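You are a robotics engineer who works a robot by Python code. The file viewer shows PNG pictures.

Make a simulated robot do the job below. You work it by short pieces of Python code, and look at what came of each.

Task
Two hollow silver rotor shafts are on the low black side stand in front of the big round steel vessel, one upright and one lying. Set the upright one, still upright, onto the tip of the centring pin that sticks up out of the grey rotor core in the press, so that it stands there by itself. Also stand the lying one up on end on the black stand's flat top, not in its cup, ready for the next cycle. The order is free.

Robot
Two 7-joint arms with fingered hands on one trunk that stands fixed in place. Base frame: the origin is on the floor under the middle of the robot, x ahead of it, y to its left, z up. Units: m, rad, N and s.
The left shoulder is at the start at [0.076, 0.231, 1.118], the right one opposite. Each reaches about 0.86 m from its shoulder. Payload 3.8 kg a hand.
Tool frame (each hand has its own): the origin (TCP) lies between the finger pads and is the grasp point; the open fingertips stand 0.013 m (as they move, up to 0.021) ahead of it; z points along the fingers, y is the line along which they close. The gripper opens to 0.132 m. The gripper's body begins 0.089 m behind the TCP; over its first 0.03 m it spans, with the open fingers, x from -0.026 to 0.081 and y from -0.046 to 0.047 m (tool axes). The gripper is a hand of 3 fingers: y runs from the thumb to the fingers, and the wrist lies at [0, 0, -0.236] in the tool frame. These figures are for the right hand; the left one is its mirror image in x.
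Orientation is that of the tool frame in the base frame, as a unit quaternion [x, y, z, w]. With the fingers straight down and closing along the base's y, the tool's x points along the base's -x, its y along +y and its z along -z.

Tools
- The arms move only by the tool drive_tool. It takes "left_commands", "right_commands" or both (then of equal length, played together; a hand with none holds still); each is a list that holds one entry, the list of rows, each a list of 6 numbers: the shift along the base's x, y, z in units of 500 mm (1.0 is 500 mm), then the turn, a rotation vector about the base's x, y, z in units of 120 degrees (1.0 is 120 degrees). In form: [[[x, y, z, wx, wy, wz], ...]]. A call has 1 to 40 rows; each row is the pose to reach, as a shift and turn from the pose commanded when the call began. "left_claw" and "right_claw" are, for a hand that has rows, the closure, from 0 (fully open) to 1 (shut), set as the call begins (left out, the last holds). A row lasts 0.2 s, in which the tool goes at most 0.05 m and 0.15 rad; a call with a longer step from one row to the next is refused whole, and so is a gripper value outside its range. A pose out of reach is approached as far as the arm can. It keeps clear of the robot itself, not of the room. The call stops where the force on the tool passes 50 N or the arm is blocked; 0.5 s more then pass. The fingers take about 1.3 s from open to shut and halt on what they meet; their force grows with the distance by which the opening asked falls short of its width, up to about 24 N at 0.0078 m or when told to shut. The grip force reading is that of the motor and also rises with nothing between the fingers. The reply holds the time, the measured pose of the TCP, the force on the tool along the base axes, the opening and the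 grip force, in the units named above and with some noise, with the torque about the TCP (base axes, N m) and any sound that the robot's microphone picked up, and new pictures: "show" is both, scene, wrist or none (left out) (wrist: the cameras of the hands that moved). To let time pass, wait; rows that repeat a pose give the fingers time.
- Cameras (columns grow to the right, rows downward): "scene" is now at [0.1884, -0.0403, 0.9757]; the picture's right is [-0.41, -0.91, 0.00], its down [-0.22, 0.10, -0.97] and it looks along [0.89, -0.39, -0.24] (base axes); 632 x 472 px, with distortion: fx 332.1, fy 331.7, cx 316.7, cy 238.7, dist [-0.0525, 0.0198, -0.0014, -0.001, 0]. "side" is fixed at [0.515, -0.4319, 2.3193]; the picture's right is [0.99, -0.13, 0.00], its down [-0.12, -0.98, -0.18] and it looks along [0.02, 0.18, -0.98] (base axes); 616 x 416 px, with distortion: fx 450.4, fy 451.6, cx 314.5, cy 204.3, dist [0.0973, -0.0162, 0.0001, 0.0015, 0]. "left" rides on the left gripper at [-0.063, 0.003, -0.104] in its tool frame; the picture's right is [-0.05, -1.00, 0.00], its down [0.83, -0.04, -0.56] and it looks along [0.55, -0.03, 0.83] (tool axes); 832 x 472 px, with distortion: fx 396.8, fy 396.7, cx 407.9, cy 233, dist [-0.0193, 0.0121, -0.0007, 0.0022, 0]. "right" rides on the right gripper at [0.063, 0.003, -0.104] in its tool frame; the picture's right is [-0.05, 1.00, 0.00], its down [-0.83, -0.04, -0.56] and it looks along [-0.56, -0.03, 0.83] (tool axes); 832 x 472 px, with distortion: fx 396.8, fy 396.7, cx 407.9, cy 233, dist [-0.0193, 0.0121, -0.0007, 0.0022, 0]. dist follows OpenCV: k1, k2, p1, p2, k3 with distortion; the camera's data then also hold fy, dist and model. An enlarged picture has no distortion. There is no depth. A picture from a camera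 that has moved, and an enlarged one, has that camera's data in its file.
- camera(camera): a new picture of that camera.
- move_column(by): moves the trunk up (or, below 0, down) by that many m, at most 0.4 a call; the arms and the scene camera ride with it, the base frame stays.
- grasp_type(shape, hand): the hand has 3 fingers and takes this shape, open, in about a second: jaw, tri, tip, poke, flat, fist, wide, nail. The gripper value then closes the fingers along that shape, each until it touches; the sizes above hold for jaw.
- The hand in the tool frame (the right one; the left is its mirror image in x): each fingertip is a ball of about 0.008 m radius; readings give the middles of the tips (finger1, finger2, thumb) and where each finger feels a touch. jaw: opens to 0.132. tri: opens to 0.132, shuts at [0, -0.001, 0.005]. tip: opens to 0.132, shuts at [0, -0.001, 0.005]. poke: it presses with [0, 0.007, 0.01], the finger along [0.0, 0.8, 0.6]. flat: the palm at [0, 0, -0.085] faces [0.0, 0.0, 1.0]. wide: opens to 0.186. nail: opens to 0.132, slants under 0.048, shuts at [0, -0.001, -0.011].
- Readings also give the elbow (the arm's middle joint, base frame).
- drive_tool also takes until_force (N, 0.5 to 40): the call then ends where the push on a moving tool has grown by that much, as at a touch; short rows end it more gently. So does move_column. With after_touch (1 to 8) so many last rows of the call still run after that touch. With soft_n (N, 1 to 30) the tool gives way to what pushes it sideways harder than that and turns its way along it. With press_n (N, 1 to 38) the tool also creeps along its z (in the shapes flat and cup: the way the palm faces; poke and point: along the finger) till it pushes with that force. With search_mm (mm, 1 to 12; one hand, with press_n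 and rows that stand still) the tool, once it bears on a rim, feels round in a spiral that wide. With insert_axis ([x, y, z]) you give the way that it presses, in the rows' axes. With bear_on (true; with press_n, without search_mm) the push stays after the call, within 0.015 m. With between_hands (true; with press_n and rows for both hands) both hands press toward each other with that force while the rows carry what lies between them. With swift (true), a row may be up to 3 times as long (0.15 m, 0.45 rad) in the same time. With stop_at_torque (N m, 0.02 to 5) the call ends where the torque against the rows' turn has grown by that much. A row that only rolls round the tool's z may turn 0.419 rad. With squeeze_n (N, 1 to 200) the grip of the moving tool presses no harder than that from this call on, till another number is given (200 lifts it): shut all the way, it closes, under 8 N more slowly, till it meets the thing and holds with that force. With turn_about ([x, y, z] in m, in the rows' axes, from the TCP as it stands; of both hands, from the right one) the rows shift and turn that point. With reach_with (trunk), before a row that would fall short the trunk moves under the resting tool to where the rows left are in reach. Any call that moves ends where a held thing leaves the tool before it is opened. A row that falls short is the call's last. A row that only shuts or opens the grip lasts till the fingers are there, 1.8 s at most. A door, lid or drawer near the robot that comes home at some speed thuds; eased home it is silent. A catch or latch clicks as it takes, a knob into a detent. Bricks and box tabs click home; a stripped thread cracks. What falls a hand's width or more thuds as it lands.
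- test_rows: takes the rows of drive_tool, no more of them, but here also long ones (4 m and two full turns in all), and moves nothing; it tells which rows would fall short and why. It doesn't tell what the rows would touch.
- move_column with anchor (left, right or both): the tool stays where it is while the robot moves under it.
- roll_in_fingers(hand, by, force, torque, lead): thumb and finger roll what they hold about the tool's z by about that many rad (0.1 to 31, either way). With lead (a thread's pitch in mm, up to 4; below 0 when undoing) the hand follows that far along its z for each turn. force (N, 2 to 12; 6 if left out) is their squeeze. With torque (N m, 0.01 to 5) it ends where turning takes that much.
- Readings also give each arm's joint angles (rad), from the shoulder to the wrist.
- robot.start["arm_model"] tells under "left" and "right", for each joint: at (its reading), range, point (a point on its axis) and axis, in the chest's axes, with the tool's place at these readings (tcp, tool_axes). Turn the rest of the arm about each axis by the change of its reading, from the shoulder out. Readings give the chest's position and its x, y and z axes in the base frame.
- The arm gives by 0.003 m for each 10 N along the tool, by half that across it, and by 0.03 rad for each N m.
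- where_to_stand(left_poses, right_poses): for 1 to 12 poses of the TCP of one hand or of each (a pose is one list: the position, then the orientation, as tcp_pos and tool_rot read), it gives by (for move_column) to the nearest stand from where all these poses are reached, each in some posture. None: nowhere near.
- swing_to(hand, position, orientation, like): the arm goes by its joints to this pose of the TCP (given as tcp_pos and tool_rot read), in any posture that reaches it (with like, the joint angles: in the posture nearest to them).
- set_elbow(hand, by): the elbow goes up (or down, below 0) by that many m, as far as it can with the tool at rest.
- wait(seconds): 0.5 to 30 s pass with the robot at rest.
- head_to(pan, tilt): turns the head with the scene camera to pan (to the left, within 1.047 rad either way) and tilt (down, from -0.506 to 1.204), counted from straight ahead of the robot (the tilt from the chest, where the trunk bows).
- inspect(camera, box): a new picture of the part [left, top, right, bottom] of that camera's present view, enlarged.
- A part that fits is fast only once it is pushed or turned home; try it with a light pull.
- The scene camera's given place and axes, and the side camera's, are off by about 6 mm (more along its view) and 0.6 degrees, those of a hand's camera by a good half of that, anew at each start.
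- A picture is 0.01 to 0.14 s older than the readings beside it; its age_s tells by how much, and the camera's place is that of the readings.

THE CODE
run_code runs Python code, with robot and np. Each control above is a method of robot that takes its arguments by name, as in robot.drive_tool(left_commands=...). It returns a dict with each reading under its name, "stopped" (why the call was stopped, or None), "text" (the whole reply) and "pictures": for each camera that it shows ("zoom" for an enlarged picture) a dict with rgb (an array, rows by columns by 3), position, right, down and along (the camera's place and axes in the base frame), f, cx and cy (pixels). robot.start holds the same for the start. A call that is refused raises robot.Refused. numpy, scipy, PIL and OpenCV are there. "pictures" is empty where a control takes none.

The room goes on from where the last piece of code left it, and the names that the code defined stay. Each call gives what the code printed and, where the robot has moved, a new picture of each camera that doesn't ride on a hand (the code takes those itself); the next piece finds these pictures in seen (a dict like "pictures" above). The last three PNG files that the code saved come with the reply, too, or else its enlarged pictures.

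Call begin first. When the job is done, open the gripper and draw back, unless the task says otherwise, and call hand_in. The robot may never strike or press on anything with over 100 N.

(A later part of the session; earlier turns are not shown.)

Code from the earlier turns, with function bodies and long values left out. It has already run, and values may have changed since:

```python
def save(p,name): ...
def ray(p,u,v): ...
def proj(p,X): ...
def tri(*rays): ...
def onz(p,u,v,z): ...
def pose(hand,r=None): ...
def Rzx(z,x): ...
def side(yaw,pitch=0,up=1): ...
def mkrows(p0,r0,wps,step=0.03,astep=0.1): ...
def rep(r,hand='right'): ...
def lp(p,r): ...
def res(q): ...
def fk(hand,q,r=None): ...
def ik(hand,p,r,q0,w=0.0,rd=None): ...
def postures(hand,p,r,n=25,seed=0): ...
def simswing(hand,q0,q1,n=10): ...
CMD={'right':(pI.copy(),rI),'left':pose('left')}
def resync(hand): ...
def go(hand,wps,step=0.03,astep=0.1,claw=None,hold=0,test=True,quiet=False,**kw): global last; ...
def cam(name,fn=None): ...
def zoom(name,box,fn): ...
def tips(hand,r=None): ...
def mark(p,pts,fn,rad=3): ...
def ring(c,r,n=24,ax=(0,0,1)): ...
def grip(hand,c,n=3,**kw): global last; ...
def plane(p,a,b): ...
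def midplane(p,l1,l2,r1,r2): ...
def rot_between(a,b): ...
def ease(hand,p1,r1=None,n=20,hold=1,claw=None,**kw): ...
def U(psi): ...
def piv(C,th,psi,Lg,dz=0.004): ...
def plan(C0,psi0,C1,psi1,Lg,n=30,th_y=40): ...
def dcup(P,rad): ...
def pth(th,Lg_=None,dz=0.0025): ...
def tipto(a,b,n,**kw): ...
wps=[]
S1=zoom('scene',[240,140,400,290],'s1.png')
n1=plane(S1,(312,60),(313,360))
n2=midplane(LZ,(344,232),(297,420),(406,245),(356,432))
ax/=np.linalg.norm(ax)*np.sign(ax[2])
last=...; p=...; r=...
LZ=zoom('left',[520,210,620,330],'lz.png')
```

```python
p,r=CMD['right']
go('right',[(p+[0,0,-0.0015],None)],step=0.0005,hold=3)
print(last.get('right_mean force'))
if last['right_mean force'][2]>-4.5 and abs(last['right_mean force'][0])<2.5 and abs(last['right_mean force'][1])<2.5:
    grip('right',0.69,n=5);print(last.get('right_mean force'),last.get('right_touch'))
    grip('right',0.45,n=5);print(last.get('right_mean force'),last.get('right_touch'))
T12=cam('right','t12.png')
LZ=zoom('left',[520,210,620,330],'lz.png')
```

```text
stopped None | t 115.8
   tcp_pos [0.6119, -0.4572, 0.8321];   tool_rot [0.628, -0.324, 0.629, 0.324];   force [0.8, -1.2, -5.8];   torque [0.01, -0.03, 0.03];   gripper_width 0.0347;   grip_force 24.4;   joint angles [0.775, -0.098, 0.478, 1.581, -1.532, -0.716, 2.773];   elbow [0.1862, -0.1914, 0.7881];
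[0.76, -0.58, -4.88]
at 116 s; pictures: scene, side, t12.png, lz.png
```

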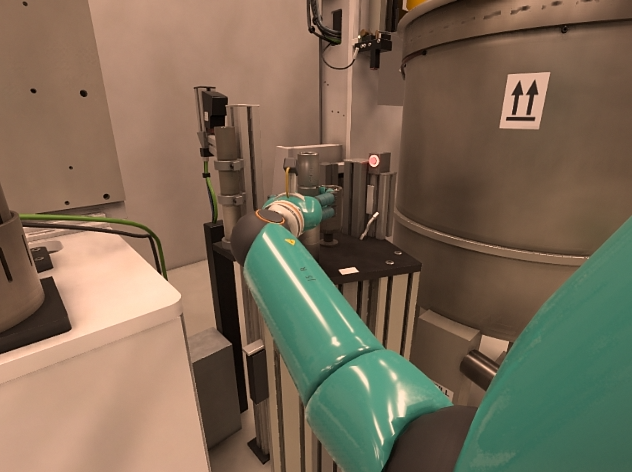

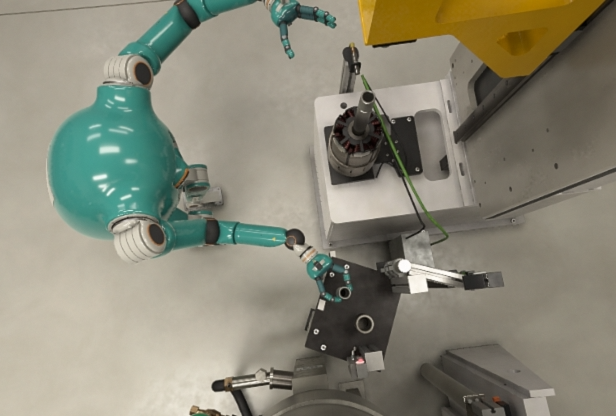

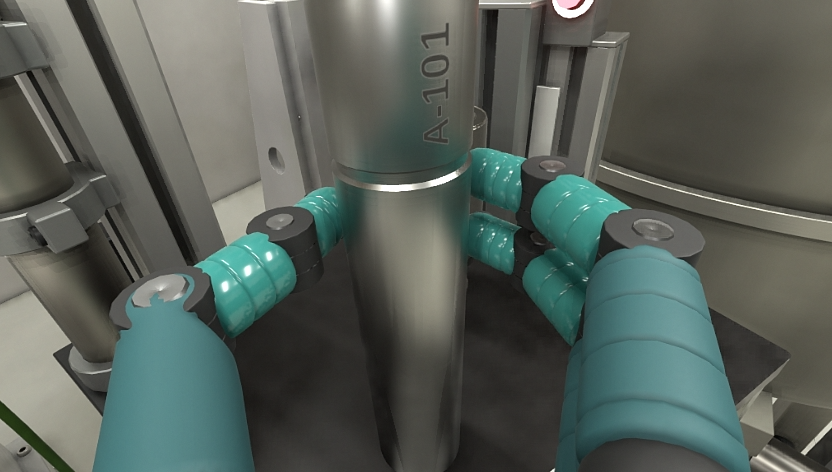

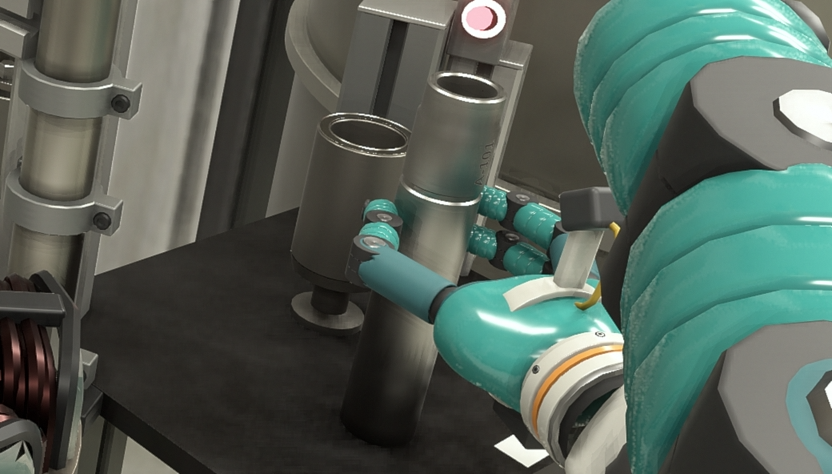

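```python
p,r=CMD['right']
go('right',[(p+[0,0,-0.0015],None)],step=0.0005,hold=3)
print(last.get('right_mean force'))
if last['right_mean force'][2]>-4.0 and abs(last['right_mean force'][0])<2.5 and abs(last['right_mean force'][1])<2.5:
    grip('right',0.69,n=5);print(last.get('right_mean force'),last.get('right_touch'))
    grip('right',0.45,n=5);print(last.get('right_mean force'),last.get('right_touch'))
T12=cam('right','t12.png')
LZ=zoom('left',[520,210,620,330],'lz.png')
```

```text
stopped None | t 117.1
   tcp_pos [0.6119, -0.4574, 0.8316];   tool_rot [0.627, -0.325, 0.629, 0.325];   force [0.6, -1.1, 2.9];   torque [-0.03, -0.05, 0.01];   gripper_width 0.0347;   grip_force 24.0;   joint angles [0.775, -0.096, 0.476, 1.576, -1.538, -0.716, 2.78];   elbow [0.1851, -0.1925, 0.7894];
[1.0, -1.36, 1.3]
stopped None | t 119.1
   tcp_pos [0.6111, -0.458, 0.8309];   tool_rot [0.628, -0.324, 0.629, 0.324];   force [1.2, 0.1, 0.2];   torque [0.0, 0.01, -0.01];   gripper_width 0.0397;   grip_force 0.0;   joint angles [0.777, -0.096, 0.478, 1.576, -1.532, -0.716, 2.775];   elbow [0.1851, -0.1925, 0.7894];
  tips [[0.0111, 0.0271, 0.0046], [-0.012, 0.0269, 0.0047], [-0.0001, -0.0282, 0.0038]]
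[0.66, -0.23, -0.23] [None, None, [0.0001, -0.019, 0.0026]]
stopped None | t 120.7
   tcp_pos [0.6109, -0.458, 0.8309];   tool_rot [0.628, -0.325, 0.629, 0.324];   force [-0.1, -0.5, 0.1];   torque [-0.01, 0.02, 0.0];   gripper_width 0.0717;   grip_force 0.1;   joint angles [0.775, -0.096, 0.478, 1.578, -1.532, -0.716, 2.775];   elbow [0.1851, -0.1925, 0.7894];
  tips [[0.0118, 0.0432, 0.0049], [-0.0119, 0.0431, 0.0052], [-0.0001, -0.0452, 0.0046]]
[0.15, 0.15, 0.23] None
at 121 s; pictures: scene, side, t12.png, lz.png
```

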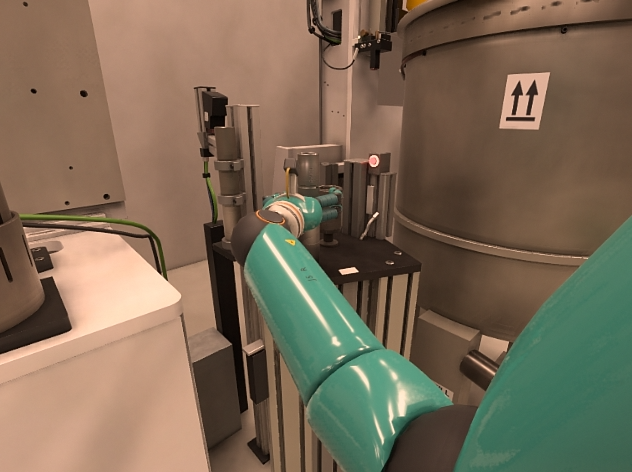

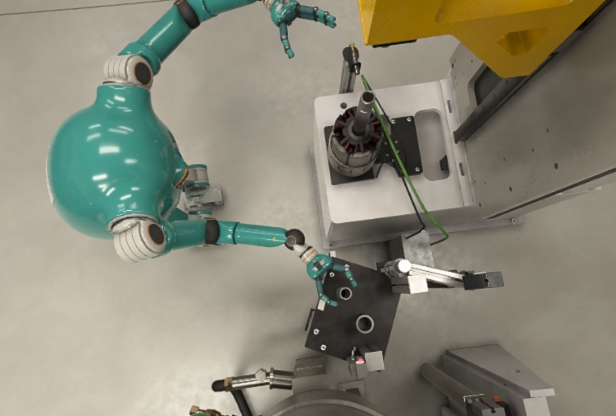

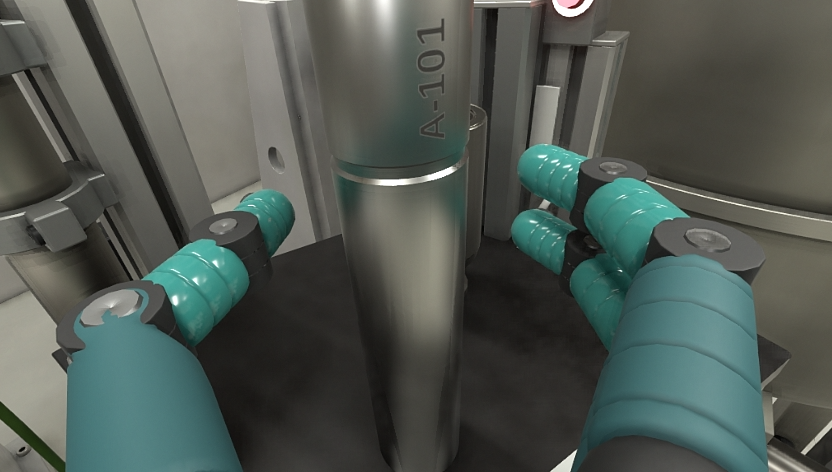

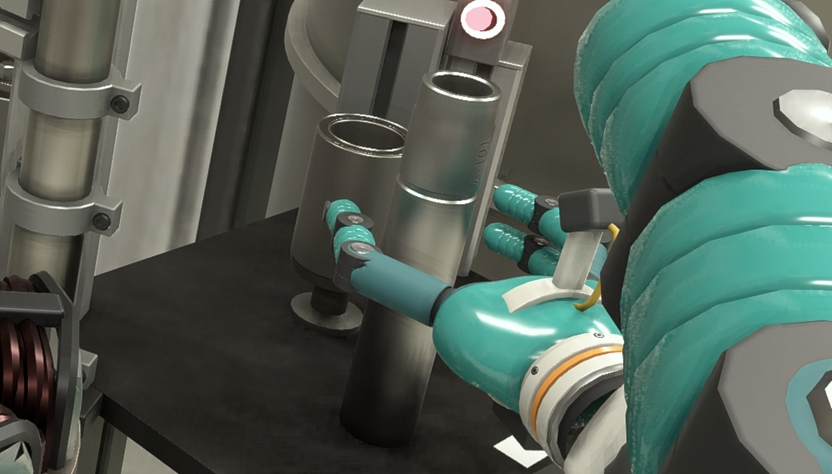

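```python
p,r=CMD['right'];z=r.apply([0,0,1])
go('right',[(p-z*0.08+[0,0,0.01],None)],step=0.01)
go('right',[([0.53,-0.39,0.95],side(-45,5))],step=0.02,astep=0.06)
grip('right',0.0,n=4)
T13=cam('right','t13.png')
pl,rl=CMD['left']
go('left',[(pl+[-0.06,0.06,0.02],None)],step=0.02)
last=robot.wait(seconds=3)
L9=cam('left','l9.png')
SZ=zoom('side',[280,70,440,390],'sz.png')
```

```text
stopped None | t 123.1
   tcp_pos [0.565, -0.3917, 0.8386];   tool_rot [0.628, -0.326, 0.628, 0.325];   force [-0.4, 1.2, -0.3];   torque [-0.01, -0.01, -0.04];   gripper_width 0.0717;   grip_force 0.0;   joint angles [0.62, -0.175, 0.25, 1.765, -1.552, -0.874, 2.745];   elbow [0.1365, -0.1733, 0.7753];
stopped None | t 124.8
   tcp_pos [0.5275, -0.3906, 0.9488];   tool_rot [0.682, -0.282, 0.621, 0.263];   force [-0.2, -0.5, 0.3];   torque [-0.02, -0.01, 0.01];   gripper_width 0.0717;   grip_force 0.1;   joint angles [0.62, -0.136, 0.209, 2.26, -0.969, -1.031, 2.025];   elbow [0.1382, -0.1824, 0.7766];
stopped None | t 126.3
   tcp_pos [0.5276, -0.3904, 0.9486];   tool_rot [0.681, -0.282, 0.622, 0.263];   force [-0.1, -0.7, 0.0];   torque [-0.02, -0.01, 0.0];   gripper_width 0.1314;   grip_force 0.0;   joint angles [0.62, -0.138, 0.209, 2.258, -0.97, -1.031, 2.026];   elbow [0.14, -0.1827, 0.7743];
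  tips [[0.0119, 0.0746, 0.0051], [-0.0115, 0.0742, 0.0047], [0.0005, -0.0741, 0.004]]
stopped None | t 128.5
   tcp_pos [0.5407, 0.3078, 1.181];   tool_rot [0.311, 0.564, -0.368, 0.671];   force [0.5, 0.6, 0.0];   torque [0.0, -0.01, -0.01];   gripper_width 0.1316;   grip_force 0.1;   joint angles [0.667, 1.141, 0.417, 1.758, -0.782, 0.89, -2.41];   elbow [0.1766, 0.5228, 0.9656];
at 132 s; pictures: scene, side, t13.png, l9.png, sz.png
```

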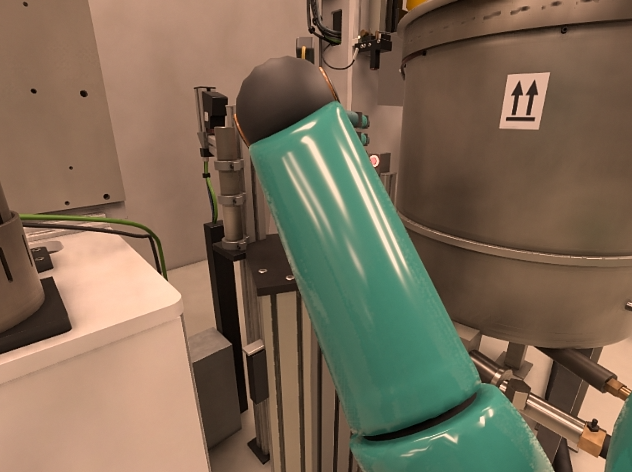

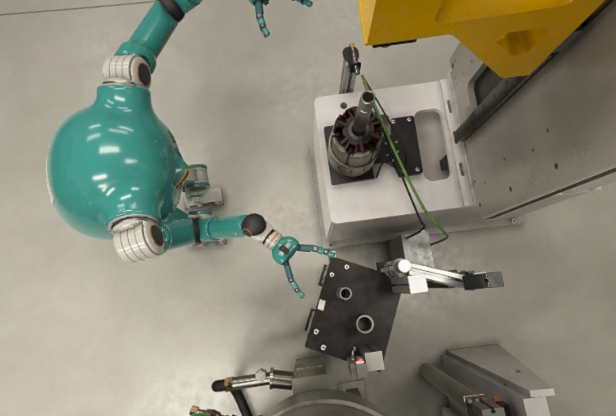

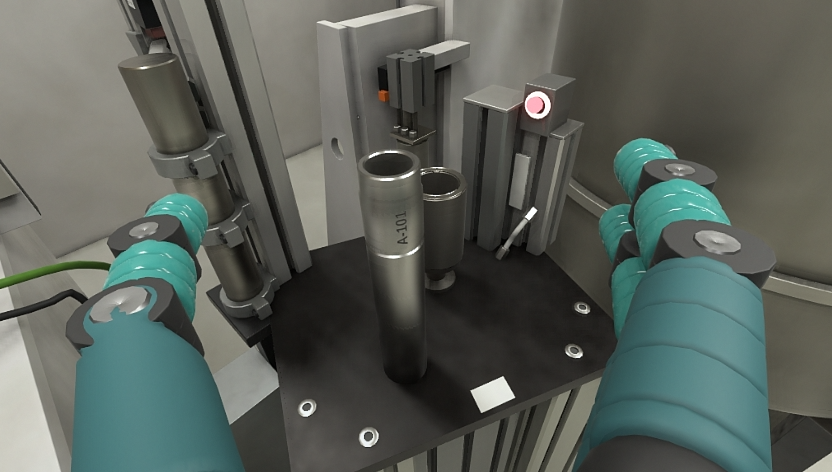

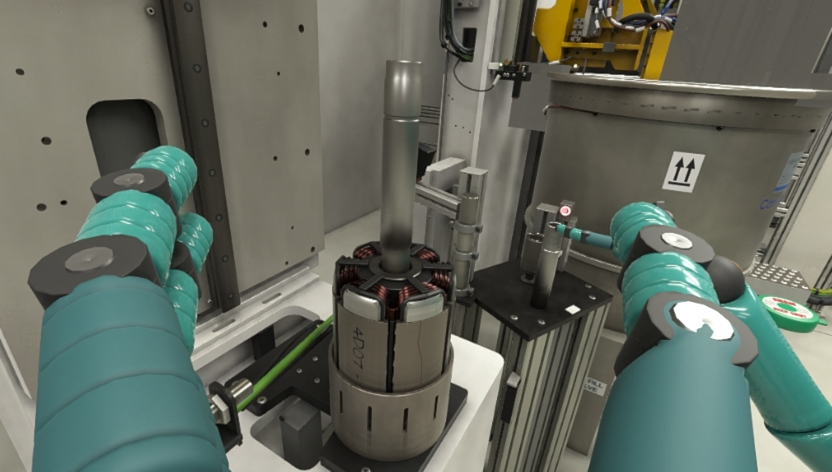

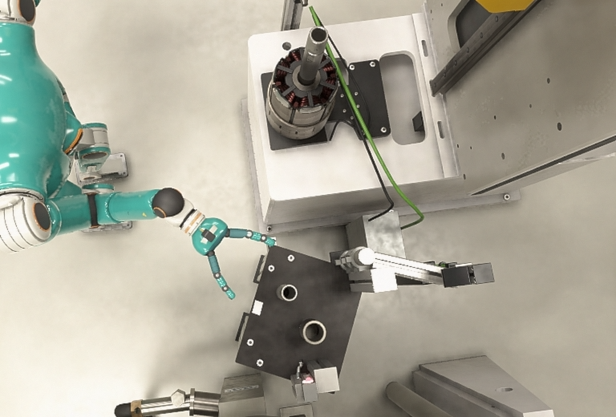

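Request:
hand_in()

```text
Handed in.
```

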